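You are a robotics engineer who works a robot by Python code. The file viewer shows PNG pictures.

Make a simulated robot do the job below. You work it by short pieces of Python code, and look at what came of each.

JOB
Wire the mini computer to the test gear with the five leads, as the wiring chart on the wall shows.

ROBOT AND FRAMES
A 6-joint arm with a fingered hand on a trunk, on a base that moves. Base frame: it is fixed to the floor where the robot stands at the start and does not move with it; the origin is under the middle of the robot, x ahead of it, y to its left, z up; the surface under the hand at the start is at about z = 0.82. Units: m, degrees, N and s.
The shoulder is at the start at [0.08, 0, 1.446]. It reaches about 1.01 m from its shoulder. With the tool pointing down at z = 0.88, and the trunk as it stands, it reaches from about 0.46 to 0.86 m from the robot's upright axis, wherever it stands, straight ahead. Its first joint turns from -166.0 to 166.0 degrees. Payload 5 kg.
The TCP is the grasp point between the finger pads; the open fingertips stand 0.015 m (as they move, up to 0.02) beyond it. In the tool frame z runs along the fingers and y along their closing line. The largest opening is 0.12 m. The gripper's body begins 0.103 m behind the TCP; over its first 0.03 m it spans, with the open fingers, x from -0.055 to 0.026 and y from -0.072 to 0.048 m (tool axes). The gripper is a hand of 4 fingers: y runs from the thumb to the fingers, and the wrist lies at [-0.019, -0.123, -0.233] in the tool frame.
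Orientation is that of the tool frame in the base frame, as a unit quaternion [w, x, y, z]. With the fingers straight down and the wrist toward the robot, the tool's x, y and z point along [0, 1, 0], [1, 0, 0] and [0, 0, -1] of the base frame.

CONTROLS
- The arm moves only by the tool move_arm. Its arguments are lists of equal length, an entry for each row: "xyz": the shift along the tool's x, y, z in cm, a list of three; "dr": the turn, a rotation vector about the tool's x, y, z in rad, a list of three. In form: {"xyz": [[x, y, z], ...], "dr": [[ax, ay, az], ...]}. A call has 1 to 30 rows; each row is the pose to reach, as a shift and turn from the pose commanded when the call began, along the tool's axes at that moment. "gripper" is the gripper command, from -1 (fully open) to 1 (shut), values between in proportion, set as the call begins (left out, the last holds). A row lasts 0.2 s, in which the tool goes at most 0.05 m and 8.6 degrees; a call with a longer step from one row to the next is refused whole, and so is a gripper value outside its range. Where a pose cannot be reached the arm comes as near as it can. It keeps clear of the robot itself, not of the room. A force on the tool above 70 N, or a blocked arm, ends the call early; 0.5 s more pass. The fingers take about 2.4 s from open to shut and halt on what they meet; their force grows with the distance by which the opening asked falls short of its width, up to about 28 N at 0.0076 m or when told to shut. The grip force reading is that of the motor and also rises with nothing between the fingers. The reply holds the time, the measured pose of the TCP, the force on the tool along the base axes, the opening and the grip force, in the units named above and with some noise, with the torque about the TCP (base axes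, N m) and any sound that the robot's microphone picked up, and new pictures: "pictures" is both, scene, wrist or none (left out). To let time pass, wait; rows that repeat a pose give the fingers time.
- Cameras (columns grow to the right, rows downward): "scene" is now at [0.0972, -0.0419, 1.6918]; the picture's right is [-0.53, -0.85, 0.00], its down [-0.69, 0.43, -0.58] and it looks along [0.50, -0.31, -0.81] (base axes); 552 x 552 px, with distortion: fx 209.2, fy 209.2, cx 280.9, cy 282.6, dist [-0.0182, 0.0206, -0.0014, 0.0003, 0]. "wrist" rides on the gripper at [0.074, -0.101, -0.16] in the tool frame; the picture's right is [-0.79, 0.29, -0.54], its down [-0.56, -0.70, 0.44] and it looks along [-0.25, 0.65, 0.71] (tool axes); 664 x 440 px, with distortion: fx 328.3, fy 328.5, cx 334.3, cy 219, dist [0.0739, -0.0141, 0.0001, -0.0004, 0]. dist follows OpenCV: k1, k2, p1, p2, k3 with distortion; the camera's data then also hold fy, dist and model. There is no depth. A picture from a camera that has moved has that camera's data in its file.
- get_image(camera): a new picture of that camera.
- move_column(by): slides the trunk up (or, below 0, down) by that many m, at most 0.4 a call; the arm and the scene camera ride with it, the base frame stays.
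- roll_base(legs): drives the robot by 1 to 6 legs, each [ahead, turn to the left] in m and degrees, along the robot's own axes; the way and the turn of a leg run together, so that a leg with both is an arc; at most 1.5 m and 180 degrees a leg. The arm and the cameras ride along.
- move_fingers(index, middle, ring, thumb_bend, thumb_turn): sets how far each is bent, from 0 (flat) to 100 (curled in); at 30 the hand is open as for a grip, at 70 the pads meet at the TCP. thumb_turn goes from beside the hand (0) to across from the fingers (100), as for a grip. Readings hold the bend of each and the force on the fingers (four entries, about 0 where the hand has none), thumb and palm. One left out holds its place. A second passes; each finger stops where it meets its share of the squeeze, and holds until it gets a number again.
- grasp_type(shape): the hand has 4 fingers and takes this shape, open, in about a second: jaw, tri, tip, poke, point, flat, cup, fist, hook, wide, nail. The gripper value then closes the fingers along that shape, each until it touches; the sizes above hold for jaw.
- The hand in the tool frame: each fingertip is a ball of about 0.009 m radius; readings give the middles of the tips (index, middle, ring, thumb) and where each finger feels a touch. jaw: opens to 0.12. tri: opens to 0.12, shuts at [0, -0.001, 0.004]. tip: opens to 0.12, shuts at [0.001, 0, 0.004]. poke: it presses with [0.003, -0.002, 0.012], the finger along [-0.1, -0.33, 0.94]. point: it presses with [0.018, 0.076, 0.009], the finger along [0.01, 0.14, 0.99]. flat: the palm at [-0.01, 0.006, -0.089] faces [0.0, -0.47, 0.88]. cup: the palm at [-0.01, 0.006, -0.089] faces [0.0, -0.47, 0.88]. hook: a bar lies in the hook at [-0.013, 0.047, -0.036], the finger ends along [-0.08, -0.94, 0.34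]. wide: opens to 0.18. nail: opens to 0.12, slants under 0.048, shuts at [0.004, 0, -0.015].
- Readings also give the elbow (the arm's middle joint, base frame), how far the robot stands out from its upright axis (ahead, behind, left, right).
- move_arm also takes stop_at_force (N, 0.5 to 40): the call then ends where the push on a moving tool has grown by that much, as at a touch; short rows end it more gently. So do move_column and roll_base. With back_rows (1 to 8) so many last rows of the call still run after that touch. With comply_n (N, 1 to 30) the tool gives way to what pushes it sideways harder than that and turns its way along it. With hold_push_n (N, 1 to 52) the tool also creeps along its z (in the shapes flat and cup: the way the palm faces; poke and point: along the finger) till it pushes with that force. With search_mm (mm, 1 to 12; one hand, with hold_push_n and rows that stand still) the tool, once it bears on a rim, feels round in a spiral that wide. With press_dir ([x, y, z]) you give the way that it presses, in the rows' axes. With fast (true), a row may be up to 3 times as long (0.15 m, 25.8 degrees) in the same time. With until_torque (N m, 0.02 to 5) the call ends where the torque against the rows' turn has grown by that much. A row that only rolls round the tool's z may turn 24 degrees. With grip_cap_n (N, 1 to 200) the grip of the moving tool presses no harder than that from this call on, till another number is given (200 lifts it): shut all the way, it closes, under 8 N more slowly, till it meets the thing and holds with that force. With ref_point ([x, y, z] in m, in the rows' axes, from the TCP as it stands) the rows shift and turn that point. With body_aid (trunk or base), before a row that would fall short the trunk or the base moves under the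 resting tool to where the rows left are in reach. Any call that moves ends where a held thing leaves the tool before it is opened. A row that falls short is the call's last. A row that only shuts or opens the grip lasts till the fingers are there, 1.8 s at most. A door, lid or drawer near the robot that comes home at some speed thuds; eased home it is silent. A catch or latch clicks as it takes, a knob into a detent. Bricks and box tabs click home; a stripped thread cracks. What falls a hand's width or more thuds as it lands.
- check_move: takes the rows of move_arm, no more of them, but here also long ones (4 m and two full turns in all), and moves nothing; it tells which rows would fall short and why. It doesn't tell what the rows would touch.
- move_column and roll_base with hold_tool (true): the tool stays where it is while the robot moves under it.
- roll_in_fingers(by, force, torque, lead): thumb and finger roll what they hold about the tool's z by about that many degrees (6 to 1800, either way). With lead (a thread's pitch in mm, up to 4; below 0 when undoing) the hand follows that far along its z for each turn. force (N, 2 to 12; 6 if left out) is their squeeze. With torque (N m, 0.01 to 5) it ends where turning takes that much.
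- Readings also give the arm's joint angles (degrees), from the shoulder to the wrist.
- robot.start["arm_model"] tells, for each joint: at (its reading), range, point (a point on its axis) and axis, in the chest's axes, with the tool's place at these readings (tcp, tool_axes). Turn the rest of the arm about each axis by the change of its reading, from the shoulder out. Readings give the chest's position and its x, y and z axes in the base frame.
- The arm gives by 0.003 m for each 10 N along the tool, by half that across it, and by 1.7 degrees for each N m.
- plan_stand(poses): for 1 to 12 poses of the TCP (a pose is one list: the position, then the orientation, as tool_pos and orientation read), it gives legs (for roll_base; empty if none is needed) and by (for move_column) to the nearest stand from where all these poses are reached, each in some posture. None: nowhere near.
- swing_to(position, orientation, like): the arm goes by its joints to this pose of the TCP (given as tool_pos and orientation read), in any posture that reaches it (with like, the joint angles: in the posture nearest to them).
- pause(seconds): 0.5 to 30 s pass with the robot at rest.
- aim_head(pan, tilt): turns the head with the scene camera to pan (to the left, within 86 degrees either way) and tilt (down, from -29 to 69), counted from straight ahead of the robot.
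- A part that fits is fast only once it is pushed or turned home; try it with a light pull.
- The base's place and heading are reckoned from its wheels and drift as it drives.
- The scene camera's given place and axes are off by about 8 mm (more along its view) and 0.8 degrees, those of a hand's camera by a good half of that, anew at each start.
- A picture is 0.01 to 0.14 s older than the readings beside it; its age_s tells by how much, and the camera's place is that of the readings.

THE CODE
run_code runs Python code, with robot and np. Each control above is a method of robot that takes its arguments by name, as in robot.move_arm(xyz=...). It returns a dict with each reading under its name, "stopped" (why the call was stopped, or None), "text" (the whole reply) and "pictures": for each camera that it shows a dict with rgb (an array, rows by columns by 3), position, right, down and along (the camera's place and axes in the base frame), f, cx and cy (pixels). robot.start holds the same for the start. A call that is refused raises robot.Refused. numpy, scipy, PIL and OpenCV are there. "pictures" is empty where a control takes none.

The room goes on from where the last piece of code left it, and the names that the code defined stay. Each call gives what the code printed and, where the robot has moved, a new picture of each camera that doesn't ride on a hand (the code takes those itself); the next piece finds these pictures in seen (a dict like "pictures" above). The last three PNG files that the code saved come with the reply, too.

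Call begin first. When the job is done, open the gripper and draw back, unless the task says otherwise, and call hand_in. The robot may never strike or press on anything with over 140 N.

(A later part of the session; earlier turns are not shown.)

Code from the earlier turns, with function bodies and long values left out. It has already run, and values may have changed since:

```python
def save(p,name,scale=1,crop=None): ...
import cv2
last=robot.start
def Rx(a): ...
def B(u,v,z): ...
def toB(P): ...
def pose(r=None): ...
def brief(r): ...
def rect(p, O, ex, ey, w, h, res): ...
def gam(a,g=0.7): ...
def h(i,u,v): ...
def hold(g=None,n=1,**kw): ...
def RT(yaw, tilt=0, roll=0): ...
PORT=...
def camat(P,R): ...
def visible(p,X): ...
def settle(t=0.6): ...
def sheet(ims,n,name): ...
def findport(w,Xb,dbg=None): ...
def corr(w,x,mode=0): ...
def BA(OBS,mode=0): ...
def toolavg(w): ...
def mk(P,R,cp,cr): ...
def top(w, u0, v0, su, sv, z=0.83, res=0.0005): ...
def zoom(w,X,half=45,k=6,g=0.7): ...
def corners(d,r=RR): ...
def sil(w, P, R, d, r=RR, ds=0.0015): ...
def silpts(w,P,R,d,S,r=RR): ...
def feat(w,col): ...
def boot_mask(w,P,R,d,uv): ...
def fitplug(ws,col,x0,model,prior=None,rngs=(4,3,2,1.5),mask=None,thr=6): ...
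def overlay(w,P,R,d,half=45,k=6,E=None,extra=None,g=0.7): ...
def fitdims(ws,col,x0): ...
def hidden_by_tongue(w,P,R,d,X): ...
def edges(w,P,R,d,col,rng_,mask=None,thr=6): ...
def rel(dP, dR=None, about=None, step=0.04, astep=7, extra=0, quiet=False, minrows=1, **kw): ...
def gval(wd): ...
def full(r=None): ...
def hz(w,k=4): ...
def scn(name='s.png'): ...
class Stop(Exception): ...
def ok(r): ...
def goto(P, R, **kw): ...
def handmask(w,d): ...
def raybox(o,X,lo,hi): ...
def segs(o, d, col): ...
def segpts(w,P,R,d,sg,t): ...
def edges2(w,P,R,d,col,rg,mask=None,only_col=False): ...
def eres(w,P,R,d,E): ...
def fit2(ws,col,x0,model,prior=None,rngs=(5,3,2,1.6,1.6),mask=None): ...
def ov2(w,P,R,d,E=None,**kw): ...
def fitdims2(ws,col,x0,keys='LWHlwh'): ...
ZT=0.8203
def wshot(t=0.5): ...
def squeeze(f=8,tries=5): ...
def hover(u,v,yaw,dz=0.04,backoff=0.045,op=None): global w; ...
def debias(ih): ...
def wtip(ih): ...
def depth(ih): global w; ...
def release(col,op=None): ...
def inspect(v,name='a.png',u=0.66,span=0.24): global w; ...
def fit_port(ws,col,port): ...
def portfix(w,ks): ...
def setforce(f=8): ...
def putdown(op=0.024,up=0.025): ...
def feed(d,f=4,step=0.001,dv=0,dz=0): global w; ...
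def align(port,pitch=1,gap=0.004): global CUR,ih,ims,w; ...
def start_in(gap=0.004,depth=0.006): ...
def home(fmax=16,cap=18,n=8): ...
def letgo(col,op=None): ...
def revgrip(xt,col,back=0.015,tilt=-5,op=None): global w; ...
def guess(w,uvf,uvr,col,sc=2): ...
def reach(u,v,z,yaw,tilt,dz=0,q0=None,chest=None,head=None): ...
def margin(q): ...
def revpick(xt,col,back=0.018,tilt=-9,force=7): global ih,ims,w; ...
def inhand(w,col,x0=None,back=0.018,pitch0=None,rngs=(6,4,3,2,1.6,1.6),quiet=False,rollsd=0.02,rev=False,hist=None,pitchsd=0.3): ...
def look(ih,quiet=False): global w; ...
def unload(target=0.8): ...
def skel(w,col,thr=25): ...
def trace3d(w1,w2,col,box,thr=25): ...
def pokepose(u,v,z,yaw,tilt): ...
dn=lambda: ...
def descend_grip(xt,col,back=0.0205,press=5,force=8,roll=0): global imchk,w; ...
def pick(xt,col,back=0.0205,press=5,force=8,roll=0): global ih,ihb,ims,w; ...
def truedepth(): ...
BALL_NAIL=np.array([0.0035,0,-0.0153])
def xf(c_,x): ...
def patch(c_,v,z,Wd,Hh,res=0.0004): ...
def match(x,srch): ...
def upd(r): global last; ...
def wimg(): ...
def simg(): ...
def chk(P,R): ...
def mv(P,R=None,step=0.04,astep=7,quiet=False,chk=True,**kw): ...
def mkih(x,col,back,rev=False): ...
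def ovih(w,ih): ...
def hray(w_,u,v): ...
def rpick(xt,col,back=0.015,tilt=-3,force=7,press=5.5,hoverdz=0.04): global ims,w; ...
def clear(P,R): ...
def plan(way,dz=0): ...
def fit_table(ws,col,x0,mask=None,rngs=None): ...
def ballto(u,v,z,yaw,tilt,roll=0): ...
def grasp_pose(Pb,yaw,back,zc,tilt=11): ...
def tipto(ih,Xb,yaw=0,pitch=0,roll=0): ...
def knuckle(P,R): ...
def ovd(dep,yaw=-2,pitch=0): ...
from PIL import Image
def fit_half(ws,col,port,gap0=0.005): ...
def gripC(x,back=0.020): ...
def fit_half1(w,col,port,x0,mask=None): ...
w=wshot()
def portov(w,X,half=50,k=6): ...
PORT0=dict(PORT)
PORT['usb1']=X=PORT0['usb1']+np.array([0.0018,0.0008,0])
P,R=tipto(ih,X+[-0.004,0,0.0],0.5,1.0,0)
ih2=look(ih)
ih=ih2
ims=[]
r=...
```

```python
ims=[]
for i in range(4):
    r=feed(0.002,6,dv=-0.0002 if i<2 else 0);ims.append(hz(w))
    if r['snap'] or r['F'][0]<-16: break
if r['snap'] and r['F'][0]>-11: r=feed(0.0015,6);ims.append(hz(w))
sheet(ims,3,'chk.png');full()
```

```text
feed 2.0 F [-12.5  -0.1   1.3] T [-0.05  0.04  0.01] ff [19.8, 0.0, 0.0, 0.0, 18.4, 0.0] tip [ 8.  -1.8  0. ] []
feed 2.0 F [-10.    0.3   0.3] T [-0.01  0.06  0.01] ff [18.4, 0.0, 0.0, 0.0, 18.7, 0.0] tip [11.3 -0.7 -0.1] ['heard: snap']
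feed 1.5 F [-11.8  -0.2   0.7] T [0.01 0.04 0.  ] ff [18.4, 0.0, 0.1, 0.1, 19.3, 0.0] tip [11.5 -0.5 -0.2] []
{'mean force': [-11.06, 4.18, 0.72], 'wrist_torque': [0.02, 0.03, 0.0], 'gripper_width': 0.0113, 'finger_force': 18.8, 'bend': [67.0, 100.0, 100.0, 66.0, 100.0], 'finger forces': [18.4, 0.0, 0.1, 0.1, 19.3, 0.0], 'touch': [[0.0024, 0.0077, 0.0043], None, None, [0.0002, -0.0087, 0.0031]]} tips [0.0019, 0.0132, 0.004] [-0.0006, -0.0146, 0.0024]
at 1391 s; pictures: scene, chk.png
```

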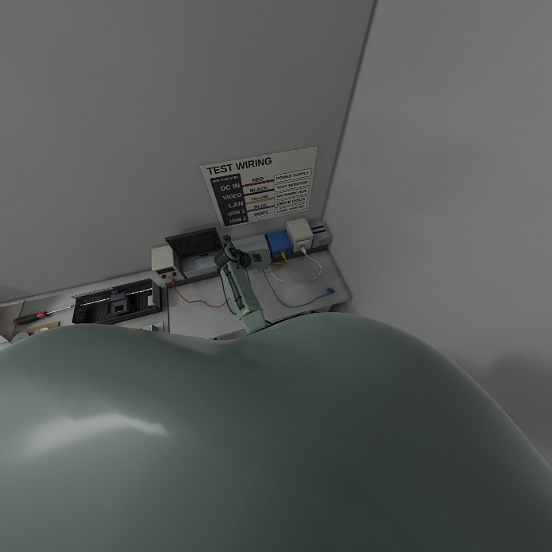

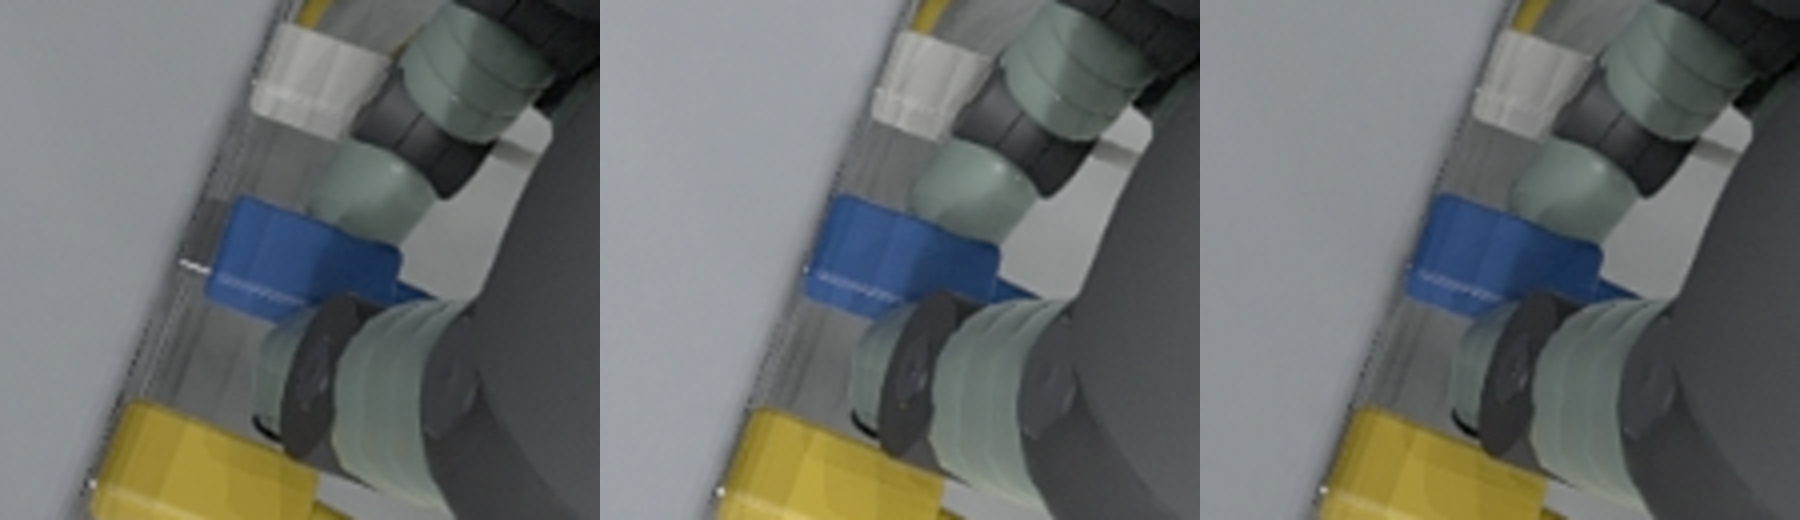

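```python
ims=[]
r=feed(0.0012,6);ims.append(hz(w))
unload(0.5);ims.append(hz(w))
hold(1.0,3,grip_cap_n=6);w=wshot();full()
r=hold(gval(0.0175),4);print(r['stopped']);w=wshot();full();ims.append(hz(w))
sheet(ims,3,'chk.png')
```

```text
feed 1.2 F [-13.6   0.5  -0.8] T [ 0.01  0.08 -0.08] ff [16.3, 0.0, 0.1, 0.0, 17.9, 0.1] tip [12.1 -0.3  0. ] []
feed -4.0 F [-7.4 -0.3 -0.8] T [-0.    0.01  0.01] ff [16.4, 0.1, 0.0, 0.0, 18.2, 0.0] tip [10.5 -1.  -0.2] []
feed -3.2 F [-3.5  0.9 -1.2] T [0.   0.02 0.07] ff [15.7, 0.0, 0.0, 0.1, 18.1, 0.1] tip [10.7 -0.7 -0.1] []
feed -1.6 F [-0.9  2.2 -1.3] T [-0.02  0.02  0.06] ff [15.5, 0.0, 0.1, 0.0, 17.9, 0.0] tip [ 8.6 -1.   0.2] []
feed -0.8 F [-0.8  2.7 -1.4] T [0.01 0.03 0.07] ff [15.4, 0.0, 0.0, 0.0, 18.1, 0.1] tip [ 8.6 -1.   0.2] []
feed -0.8 F [1.8 2.  0.2] T [0.03 0.01 0.03] ff [15.9, 0.0, 0.0, 0.1, 18.4, 0.0] tip [ 8.4 -1.   0. ] []
{'mean force': [2.16, -0.65, 0.99], 'wrist_torque': [-0.01, -0.02, 0.03], 'gripper_width': 0.0111, 'finger_force': 6.2, 'bend': [66.0, 100.0, 100.0, 67.0, 100.0], 'finger forces': [6.8, 0.1, 0.0, 0.1, 8.9, 0.0], 'touch': [[0.0017, 0.0092, 0.0044], None, None, [0.002, -0.0115, 0.003]]} tips [0.0021, 0.0139, 0.0051] [0.0024, -0.0156, 0.0039]
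None
{'mean force': [-0.39, -0.41, 1.86], 'wrist_torque': [0.02, 0.02, -0.02], 'gripper_width': 0.0181, 'finger_force': 0.0, 'bend': [64.0, 100.0, 100.0, 64.0, 100.0], 'finger forces': [3.5, 0.0, 0.1, 0.0, 4.2, 0.1], 'touch': [[0.0012, 0.0287, 0.0003], None, None, [0.0022, -0.0302, -0.0007]]} tips [0.0016, 0.0175, 0.0054] [0.0033, -0.0176, 0.0047]
at 1403 s; pictures: scene, chk.png
```

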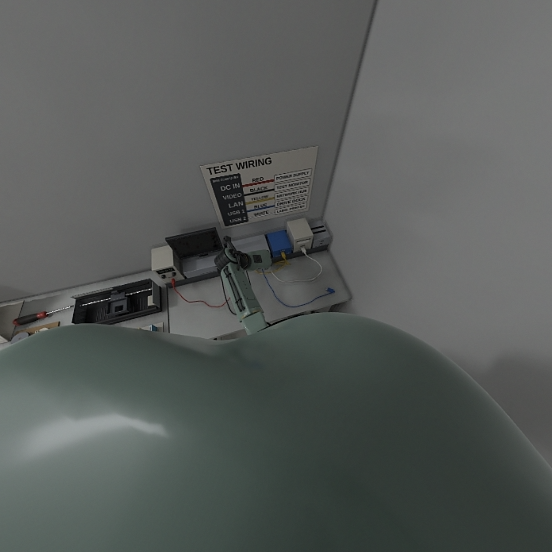

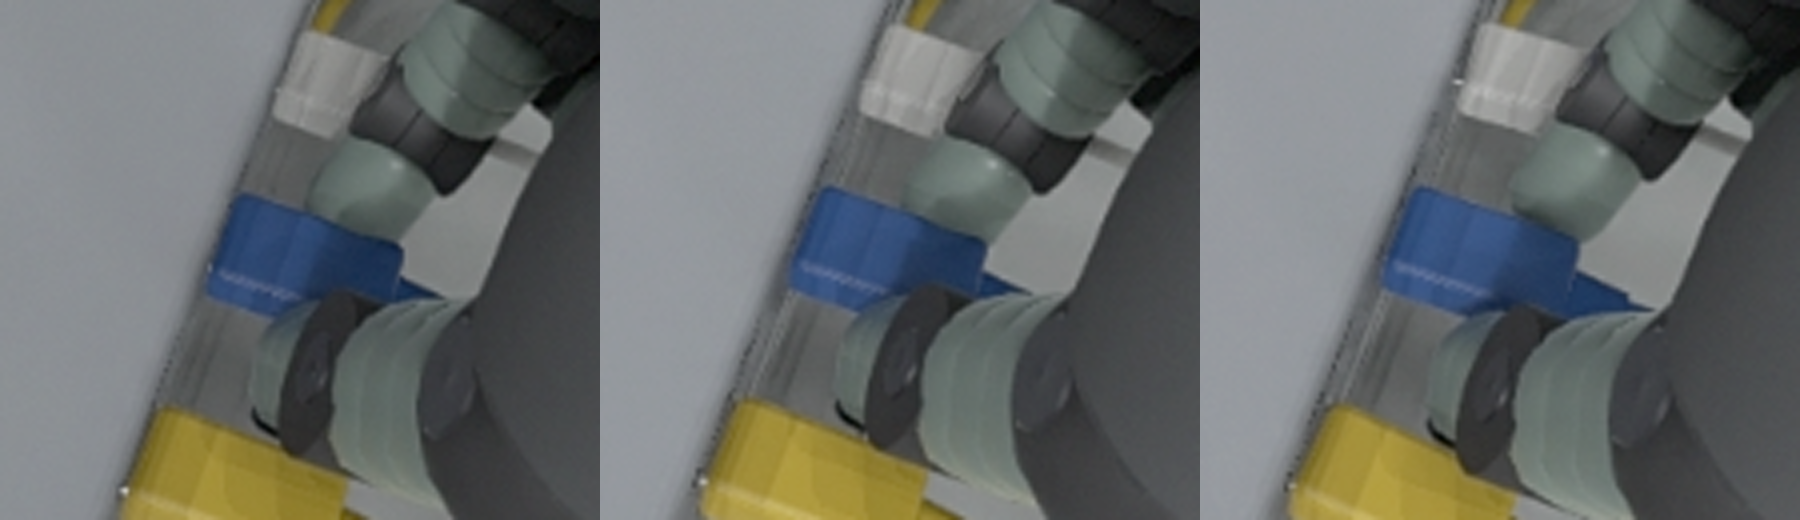

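```python
for dz in (0.004,0.005,0.012):
    r=rel([0,0,dz],step=0.002,stop_at_force=5,quiet=True);print(r['stopped']);w=wshot();full()
r=rel(B(-0.02,0,0.025),step=0.008,stop_at_force=4,quiet=True);print(r['stopped'])
ok(mv(*ballto(0.68,-0.215,0.95,10,25),quiet=True));w=wshot()
ims=[fit_port([w],'w','usb2'),fit_port([w],'b','usb1'),fit_port([w],'y','lan')]
sheet(ims,3,'chk.png');save(w,'w.png',2);s=scn()
```

```text
None
{'mean force': [-0.41, -1.04, 1.25], 'wrist_torque': [0.03, -0.04, -0.02], 'gripper_width': 0.0159, 'finger_force': 0.0, 'bend': [62.0, 100.0, 100.0, 64.0, 100.0], 'finger forces': [1.9, 0.0, 0.1, 0.1, 2.9, 0.0], 'touch': [[0.0019, 0.0295, 0.0054], None, None, [0.0008, -0.0313, 0.0033]]} tips [0.0016, 0.0172, 0.0058] [0.0016, -0.0209, 0.0038]
None
{'mean force': [0.0, 0.09, -0.08], 'wrist_torque': [-0.02, -0.01, -0.01], 'gripper_width': 0.0147, 'finger_force': 0.0, 'bend': [63.0, 98.0, 99.0, 65.0, 100.0], 'finger forces': [0.0, 0.0, 0.1, 0.0, 0.0, 0.1]} tips [0.0025, 0.0172, 0.0048] [0.0007, -0.0192, 0.0041]
None
{'mean force': [0.21, -0.02, -0.37], 'wrist_torque': [0.03, -0.01, -0.01], 'gripper_width': 0.0139, 'finger_force': 0.1, 'bend': [63.0, 93.0, 95.0, 65.0, 100.0], 'finger forces': [0.0, 0.0, 0.0, 0.0, 0.0, 0.0]} tips [0.0005, 0.0172, 0.0053] [0.0, -0.0194, 0.0046]
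None
usb2 gap mm -1.9 [-0.  -0.2] [ 3.6 -0.8 -0.7] (78, 1.71)
usb1 gap mm -1.5 [-1.3 -1.7] [-0.  -2.1 -1.1] (85, 1.4)
lan gap mm -1.6 [0.6 1. ] [-2.2 -1.1 -0.3] (91, 0.78)
at 1411 s; pictures: scene, chk.png, w.png, s.png
```

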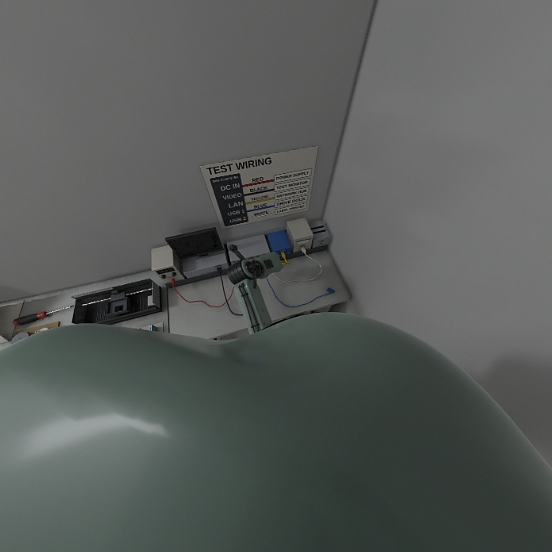

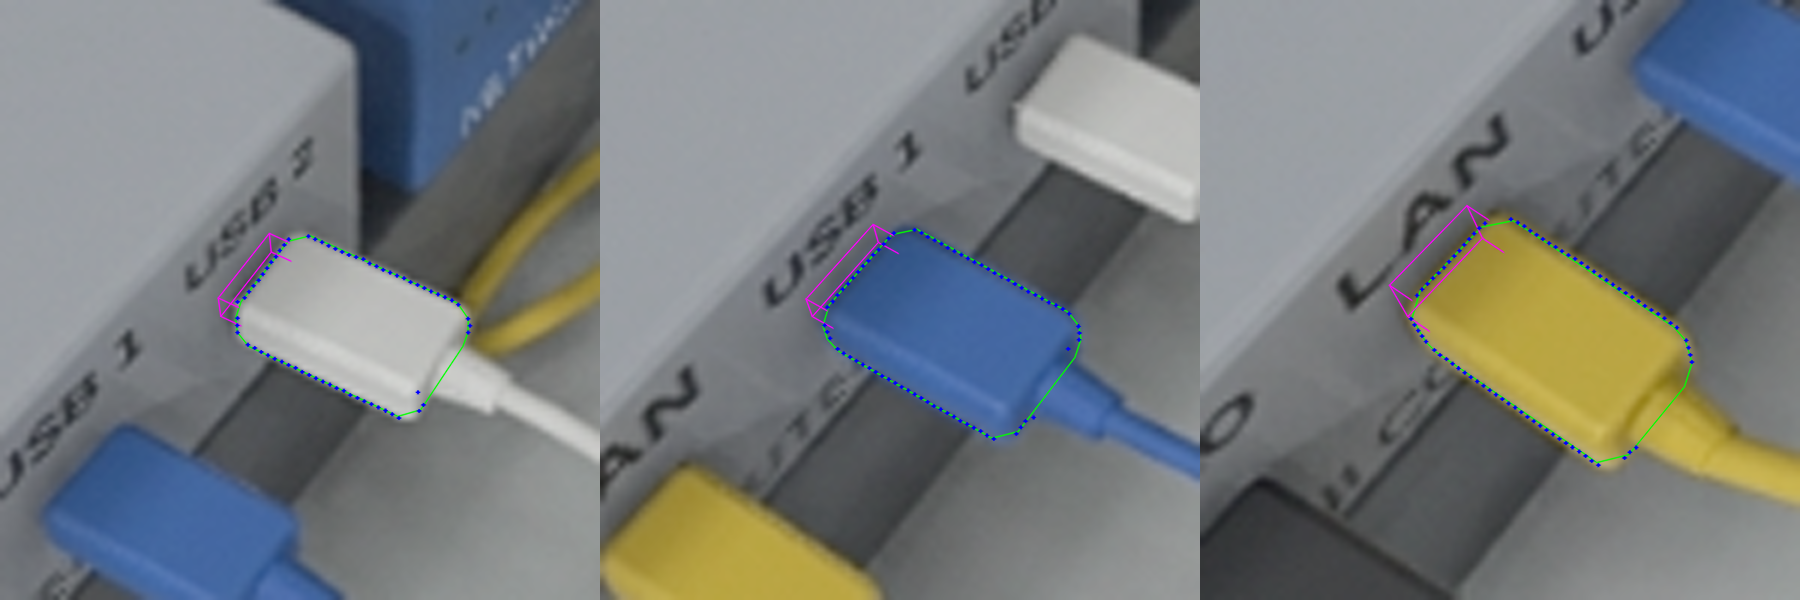

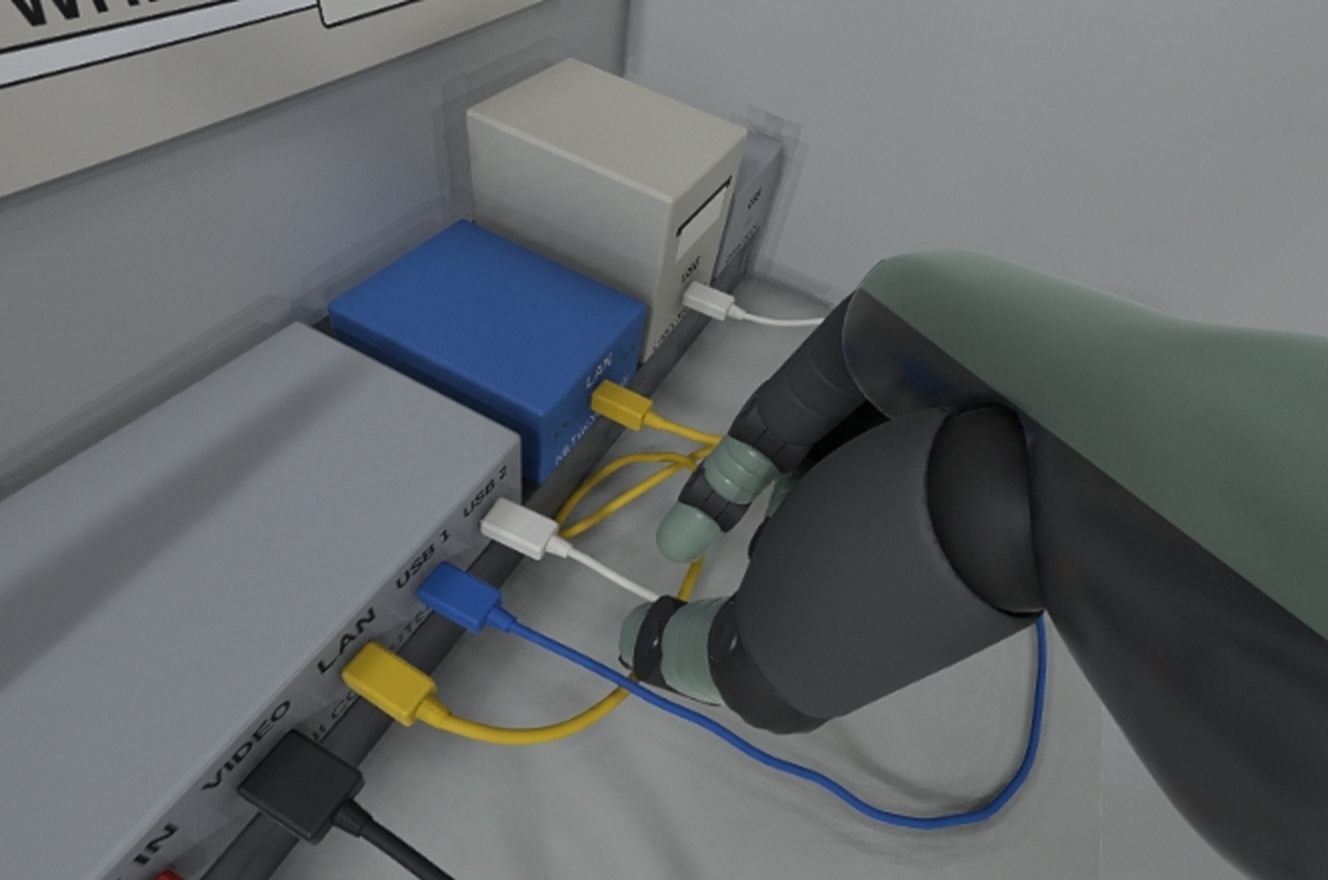

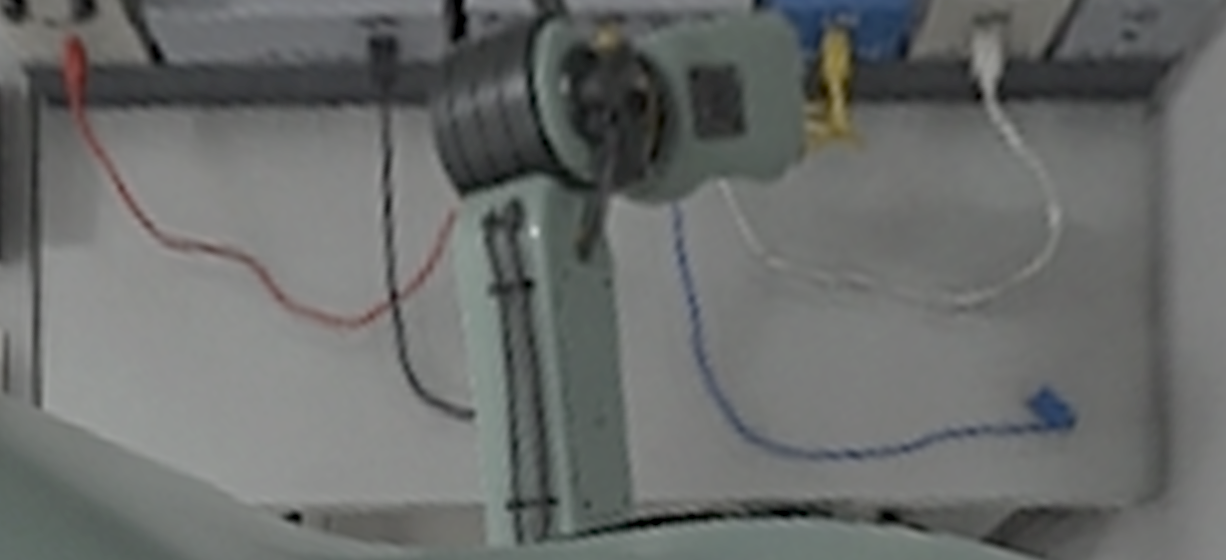

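```python
plan([(0.66,-0.35,0.98,10,20),(0.60,-0.44,0.95,25,12),(0.56,-0.48,0.90,35,9),(0.52,-0.50,0.87,35,9),(0.538,-0.492,0.83,35,9)])
ok(mv(*ballto(0.66,-0.35,0.98,10,20),quiet=True))
upd(robot.grasp_type(shape='nail'));BALL=BALL_NAIL;TILT=9;ROLL=-1.2;ROLL0=np.radians(1.2)
r=hold(gval(0.026),12,grip_cap_n=7);full()
print(last['trunk travel left (down, up)'])
```

```text
(0.66, -0.35, 0.98, 10, 20) [-33.   5.   0. 108. -27. -81.  70.] 0.0 (108, 'box0/0')
(0.6, -0.44, 0.95, 25, 12) [-15.   3.   0. 107. -12. -74.  37.] 0.0 (66, 'wall/7')
(0.56, -0.48, 0.9, 35, 9) [ -5.   2.   0. 101.  -1. -65.  17.] 0.0 (22, 'wall/7')
(0.52, -0.5, 0.87, 35, 9) [  2.  -0.   0.  99.   3. -60.  10.] 0.0 (2, 'wall/7')
(0.538, -0.492, 0.83, 35, 9) [ -1.   1.   0.  91.   1. -53.  13.] 0.0 (10, 'wall/7')
{'mean force': [-0.1, -0.09, -0.01], 'wrist_torque': [-0.01, 0.03, 0.02], 'gripper_width': 0.0266, 'finger_force': 0.0, 'bend': [72.0, 93.0, 95.0, 48.0, 100.0], 'finger forces': [0.0, 0.0, 0.0, 0.1, 0.0, 0.1]} tips [0.0041, 0.0223, -0.0143] [0.0034, -0.0229, -0.0168]
[-0.778, 0.062]
at 1418 s; pictures: scene
```

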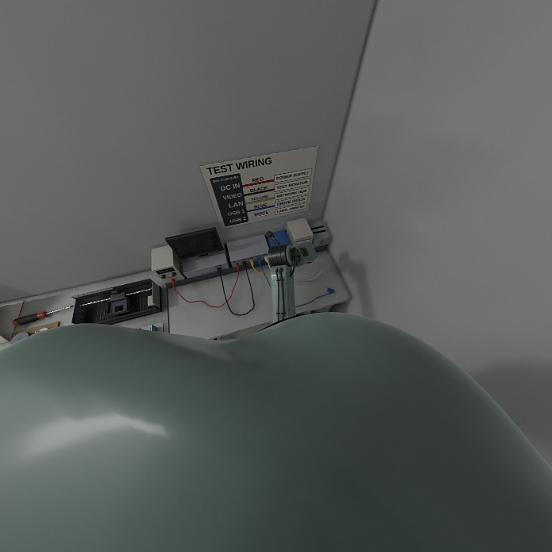

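```python
ok(mv(*ballto(0.58,-0.43,0.95,20,12),quiet=True))
ok(mv(*ballto(0.505,-0.47,0.885,25,9),quiet=True,step=0.02));w=wshot();wN1=w
print(clear(w['P'],w['R']),last['joint angles'])
save(w,'w.png',2)
Image.fromarray(gam(top(w,0.55,-0.47,0.16,0.22,res=0.00025,z=0.824))).save('t.png')
```

```text
(40, 'wall/7') [-4.4, -6.0, 0.0, 103.5, -9.0, -60.2, 28.3]
at 1422 s; pictures: scene, w.png, t.png
```

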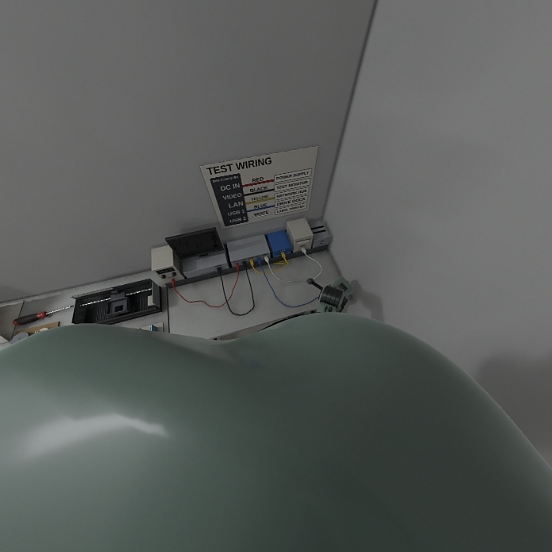

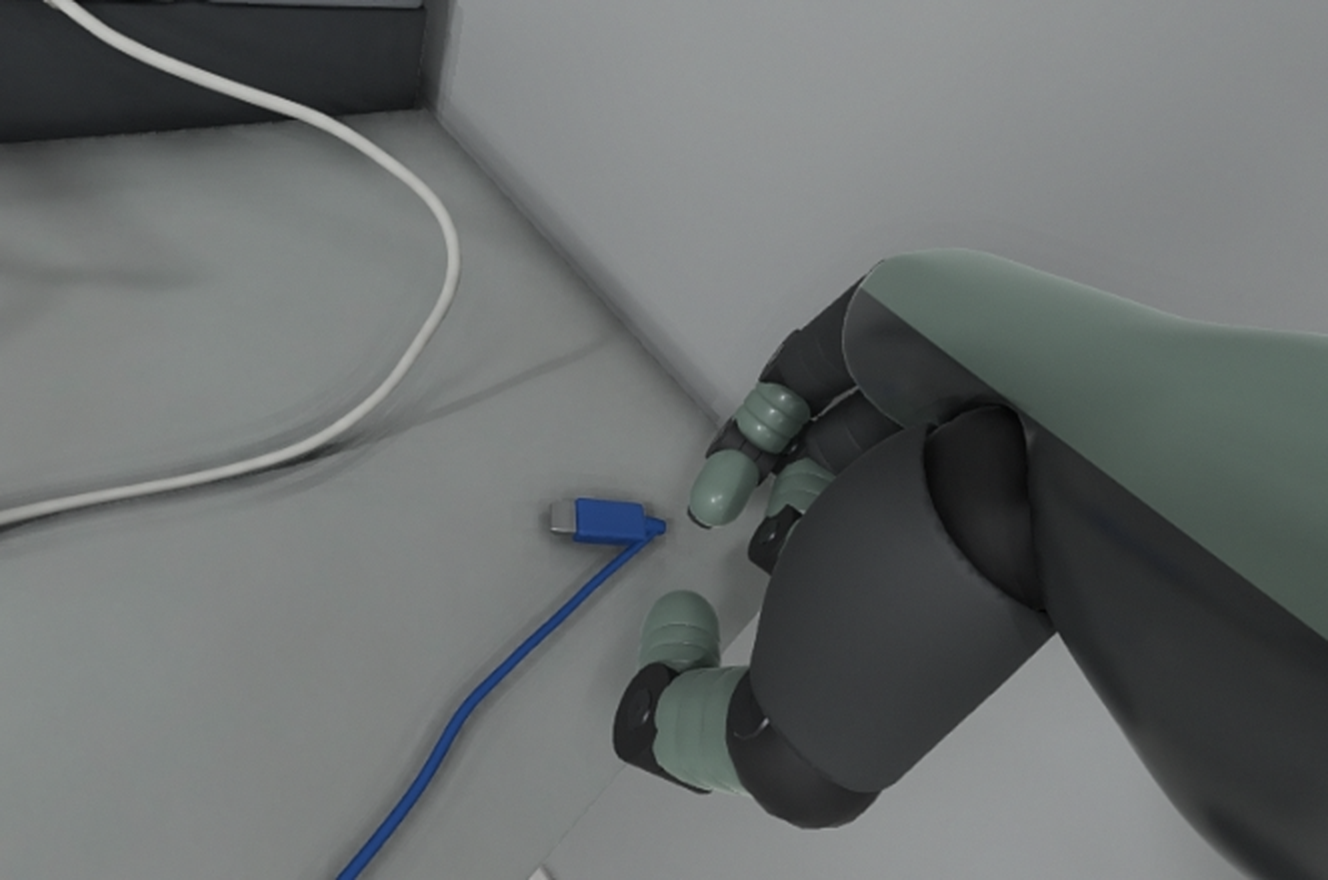

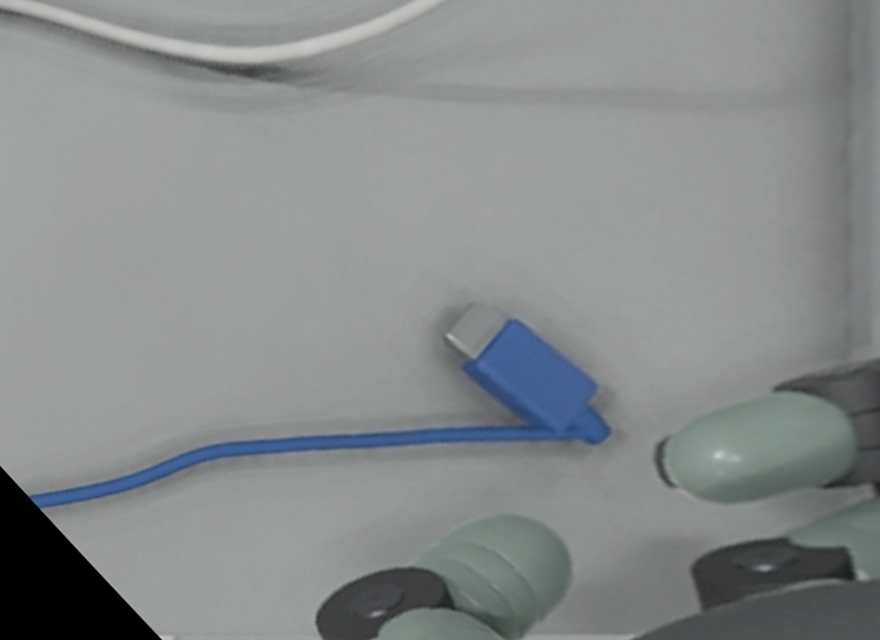

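```python
x0=guess(w,(575,520),(643,522),'b');print(x0)
xN,im=fit_table(w,'b',x0,mask=handmask(w,None));print(xN)
sheet([im],1,'chk.png')
```

```text
[ 0.5431 -0.4805 54.156 ]
table fit b [ 0.5441 -0.4812] 50.7 pitch -0.5 (110, 1.17)
[ 0.5441 -0.4812 50.6539]
at 1422 s; pictures: chk.png
```

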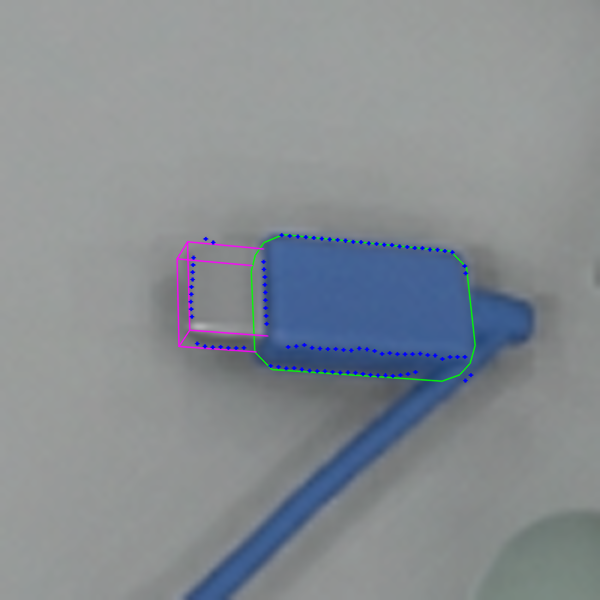

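```python
ok(mv(*ballto(0.55,-0.44,0.92,5,9),quiet=True))
upd(robot.grasp_type(shape='poke'));settle();print(last['fingertips'])
P,R=pokepose(0.539,-0.455,0.86,0,10);print(clear(P,R))
ok(mv(P,R,quiet=True));w=wshot()
P,R=pokepose(0.539,-0.455,0.8315,0,10)
r=goto(P,R,step=0.004,stop_at_force=2,quiet=True);print(r['stopped']);w=wshot();full()
print(toB(w['P']+w['R']@w['tips'][0]))
save(w,'w.png',2)
```

```text
[[0.0039, 0.0015, 0.0044], [-0.0116, -0.0047, -0.0546], [-0.0331, -0.0089, -0.0647], [0.0084, -0.0042, -0.0488]]
(64, 'wall/0')
None
{'mean force': [-0.02, 0.18, 0.12], 'wrist_torque': [0.0, 0.0, 0.01], 'gripper_width': 0.0, 'finger_force': 0.0, 'bend': [71.0, 93.0, 95.0, 100.0, 100.0], 'finger forces': [0.0, 0.0, 0.0, 0.1, 0.1, 0.0]} tips [0.0051, -0.0003, 0.0039] [0.0084, -0.0042, -0.0488]
[ 0.5389 -0.4552  0.8321]
at 1428 s; pictures: scene, w.png
```

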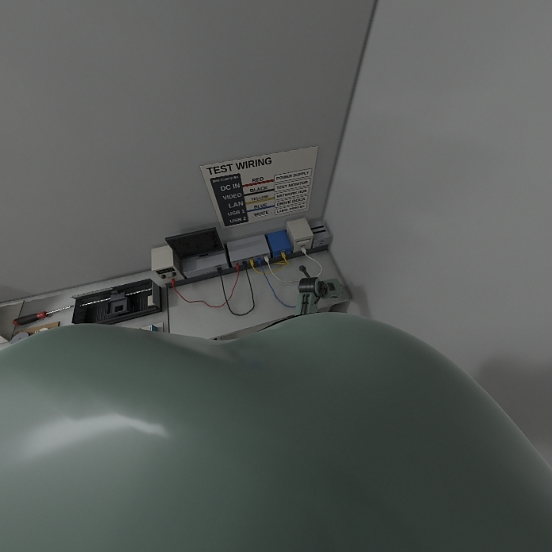

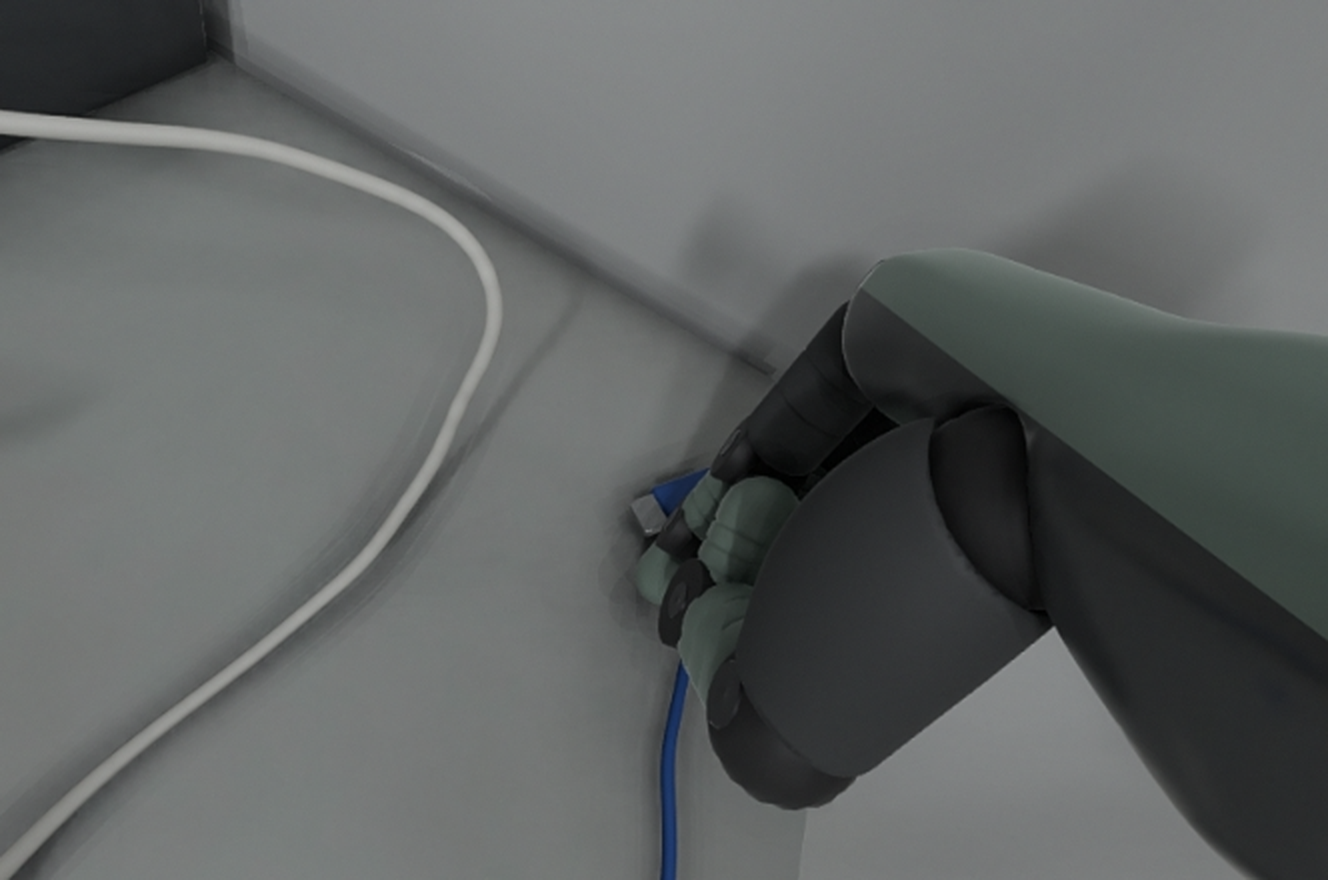

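```python
ims=[]
for d_ in ([-0.002,-0.011,-0.0012],[0.005,-0.008,0],[0.005,-0.007,0]):
    r=rel(B(*d_),step=0.002,stop_at_force=2.5,quiet=True);w=wshot();print(r['stopped'],toB(last['mean force']).round(1),toB(w['P']+w['R']@w['tips'][0]));ims.append(hz(w))
    if r['stopped']: break
sheet(ims,3,'chk.png')
```

```text
None [ 0.1 -0.1 -0.3] [ 0.5374 -0.4667  0.8309]
None [ 0.1  0.  -0.1] [ 0.5424 -0.4738  0.8311]
None [-0.   0.2 -0.2] [ 0.5476 -0.4802  0.8308]
at 1434 s; pictures: scene, chk.png
```

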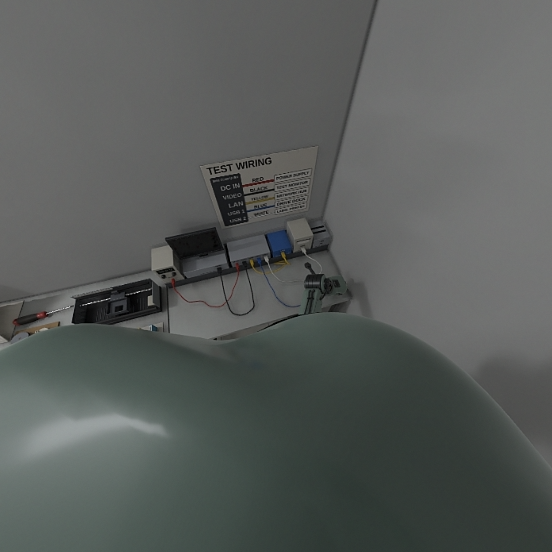

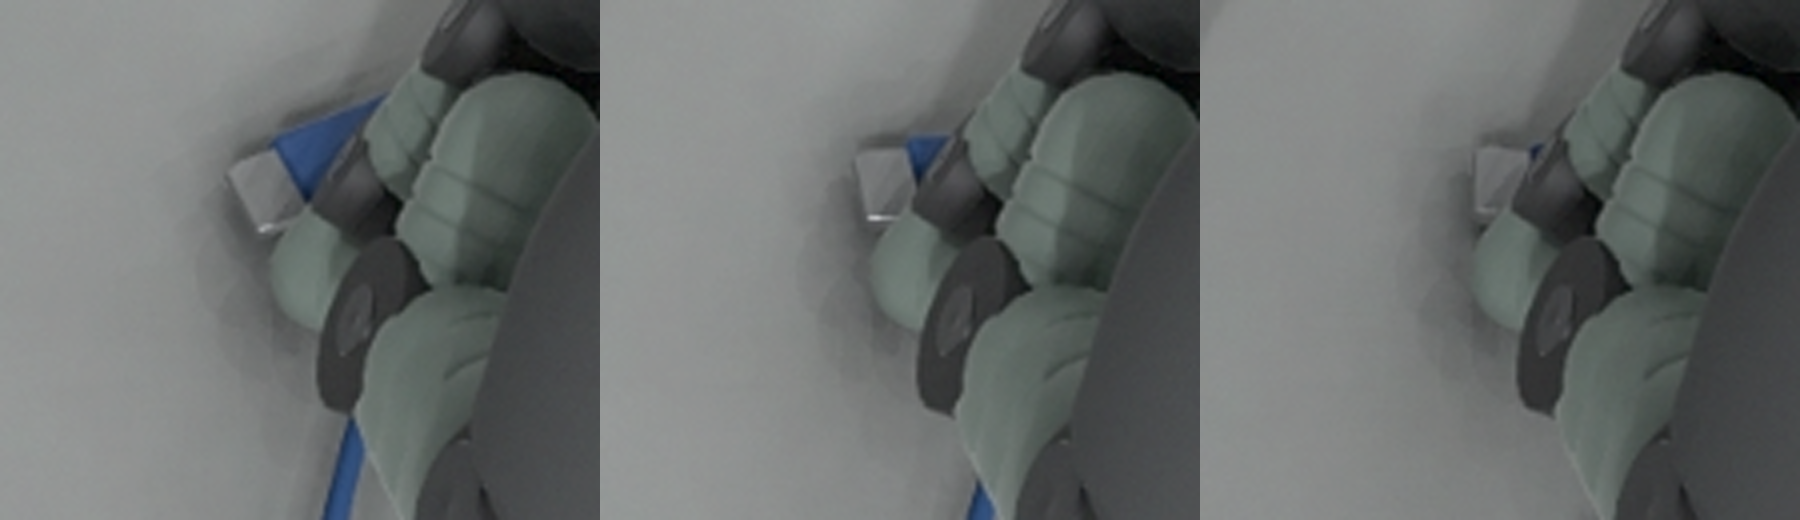

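```python
r=rel(B(0.001,-0.005,0),step=0.002,stop_at_force=2.5,quiet=True);print(r['stopped'])
r=rel(B(0,0.004,0.003),step=0.003,quiet=True)
ok(rel(B(0,0.02,0.05),step=0.02,quiet=True))
ok(mv(*ballto(0.55,-0.42,0.93,5,9),quiet=True))
upd(robot.grasp_type(shape='nail'));r=hold(gval(0.026),12,grip_cap_n=7)
ok(mv(*ballto(0.51,-0.485,0.88,8,9),quiet=True,step=0.02));w=wshot();wN1=w
print(clear(w['P'],w['R']),last['joint angles'])
save(w,'w.png',2)
Image.fromarray(gam(top(w,0.55,-0.47,0.16,0.22,res=0.00025,z=0.824))).save('t.png')
```

```text
None
(32, 'wall/0') [-8.9, -2.7, 0.0, 99.6, -21.6, -65.7, 51.4]
at 1446 s; pictures: scene, w.png, t.png
```

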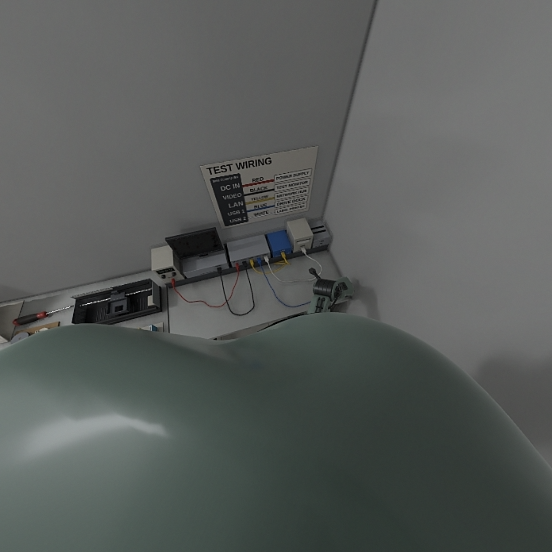

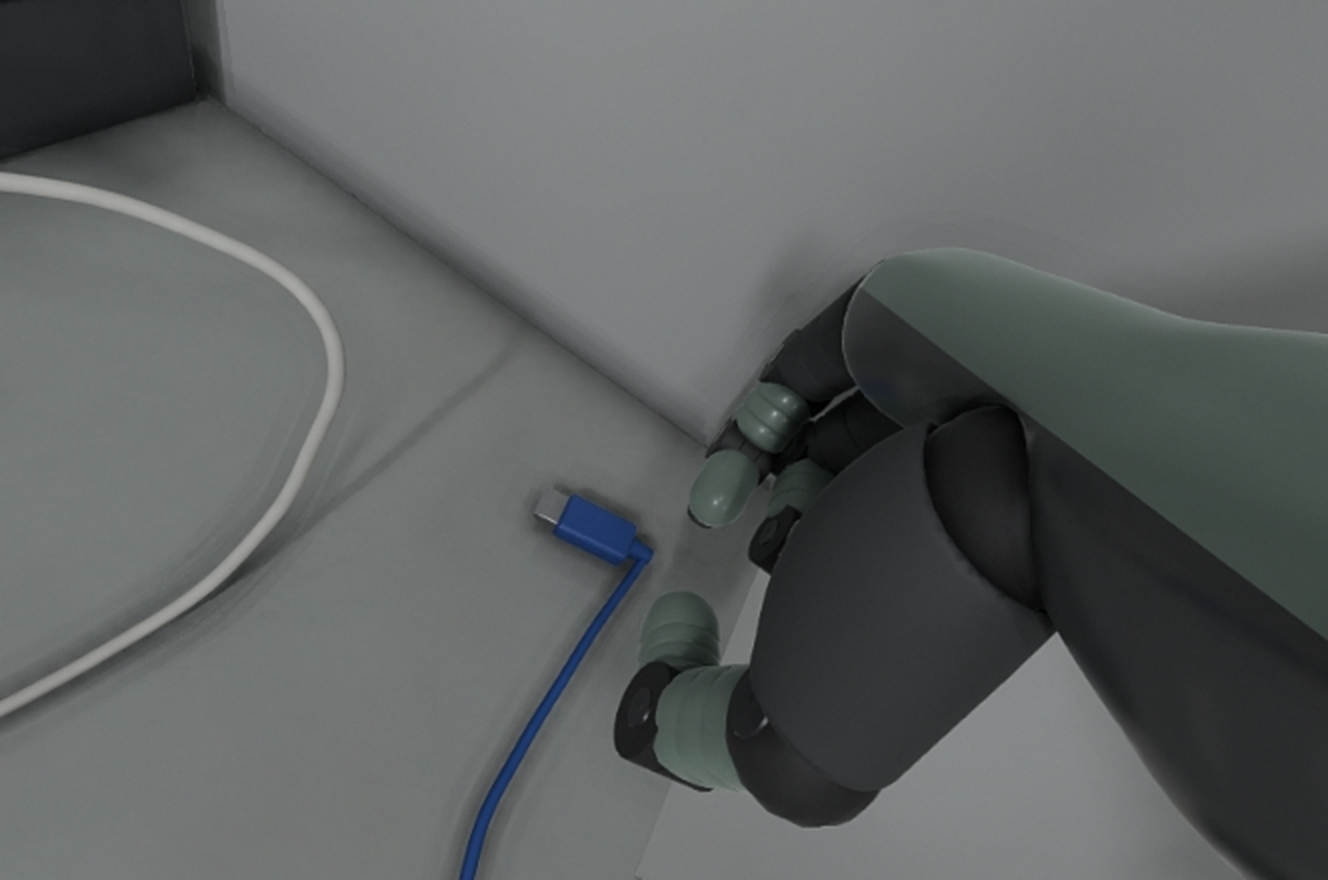

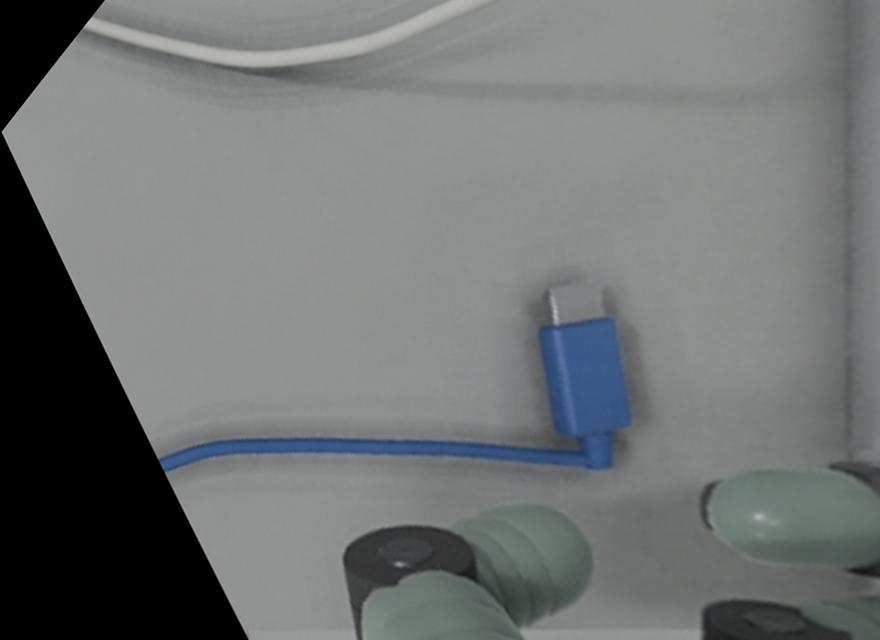

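```python
x0=guess(w,(565,513),(630,545),'b');print(x0)
xN,im=fit_table(w,'b',x0,mask=handmask(w,None));print(xN)
P,R=grasp_pose(xN[:2],xN[2],0.0205,ZT+0.009,tilt=TILT);print(knuckle(P,R),clear(P,R))
tp=w['tips'];print(toB(P+R@tp[0]),toB(P+R@tp[3]))
t=gam(top(w,0.53,-0.50,0.08,0.1,res=0.000125,z=0.8225)).copy()
for p in (tp[0],tp[3]):
    Xb=toB(P+R@p);cv2.circle(t,(int(400-(Xb[1]+0.50)/0.000125),int(320-(Xb[0]-0.53)/0.000125)),72,(255,0,0),1)
Image.fromarray(t).save('t.png');sheet([im],1,'chk.png')
```

```text
[ 0.5487 -0.503   9.8634]
table fit b [ 0.5495 -0.5034] 9.7 pitch 0.4 (126, 0.56)
[ 0.5495 -0.5034  9.6912]
0.012409231986411084 (11, 'wall/0')
[ 0.534  -0.5283  0.83  ] [ 0.5251 -0.4838  0.8295]
at 1446 s; pictures: t.png, chk.png
```

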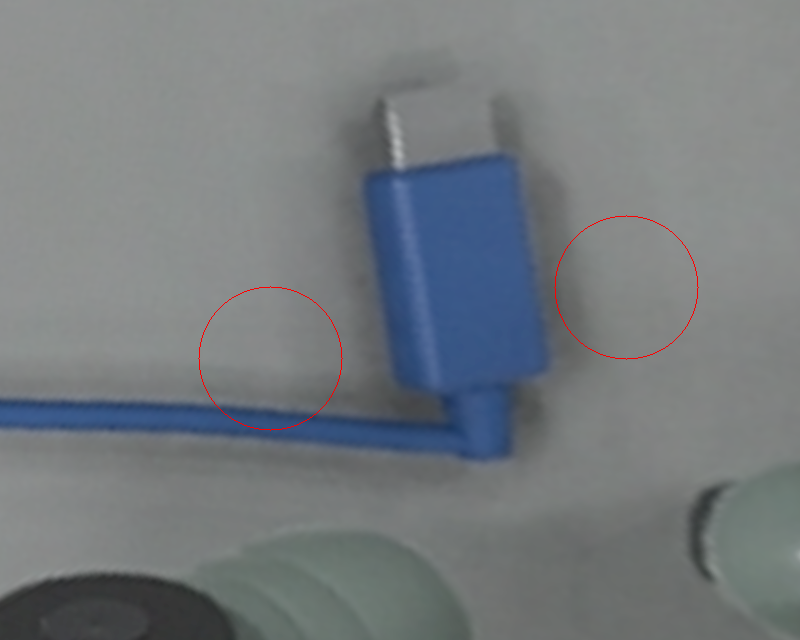

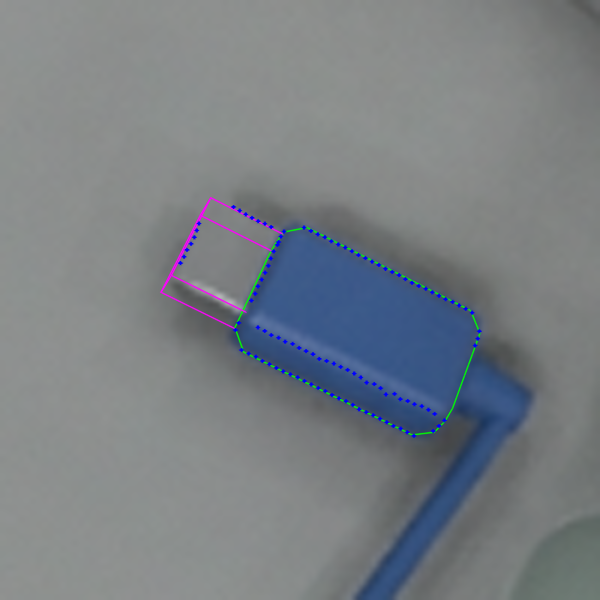

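```python
TILT=10
try:
    pick(xN,'b',back=0.019,press=6.5,force=7)
finally:
    try: sheet(ims,3,'chk.png')
    except Exception as e: print(e)
save(w,'w.png',2)
```

```text
table fit b [ 0.5501 -0.5029] 9.4 pitch -0.2 (95, 0.73)
{'mean force': [-1.26, 1.73, 8.07], 'wrist_torque': [0.21, -0.03, 0.04], 'gripper_width': 0.0267, 'finger_force': 0.0, 'bend': [71.0, 93.0, 95.0, 48.0, 100.0], 'finger forces': [0.1, 0.0, 0.0, 0.1, 7.8, 0.0], 'touch': [None, None, None, [-0.0032, -0.0233, -0.0071]]} tips [0.0046, 0.0219, -0.0154] [0.0036, -0.0226, -0.0168]
ball at [ 0.5311 -0.5068  0.8299]
{'mean force': [-0.72, 0.73, 6.13], 'wrist_torque': [0.04, -0.01, 0.02], 'gripper_width': 0.0117, 'finger_force': 6.7, 'bend': [74.0, 100.0, 100.0, 48.0, 100.0], 'finger forces': [7.2, 0.1, 0.0, 0.0, 9.5, 0.0], 'touch': [[0.0021, 0.0064, -0.0098], None, None, [0.0031, -0.0123, -0.0111]]} tips [0.0053, 0.0122, -0.0156] [0.0033, -0.0175, -0.017]
in hand [  1.2  -2.3 -11.1] ypr [12.3 -9.6  3.3] e 3.8 sc -0.001 sd [0.4 0.7 1.3] (80, 0.65) | world mid [ 0.5293 -0.5048  0.8243] tip [ 0.556  -0.494   0.8244] ypr [21.9  0.1  1.7]
   on bench: debiased tip z 0.8244 should be 0.8245
cap 15.9 force 6.9
in hand [  1.5  -2.8 -11.1] ypr [  9.4 -11.2   1.4] e 3.4 sc 0.009 sd [0.4 0.7 1. ] (85, 0.58) | world mid [ 0.5299 -0.5043  0.8336] tip [ 0.5571 -0.495   0.8328] ypr [19.  -1.5  0.2]
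{'mean force': [-0.18, 0.23, 0.04], 'wrist_torque': [0.01, -0.01, 0.02], 'gripper_width': 0.01, 'finger_force': 7.0, 'bend': [74.0, 100.0, 100.0, 48.0, 100.0], 'finger forces': [6.2, 0.0, 0.1, 0.1, 6.1, 0.1], 'touch': [[0.003, 0.0055, -0.0128], None, None, [0.0046, -0.0101, -0.0135]]} tips [0.0053, 0.0117, -0.0145] [0.0035, -0.0182, -0.0169]
at 1459 s; pictures: scene, chk.png, w.png
```

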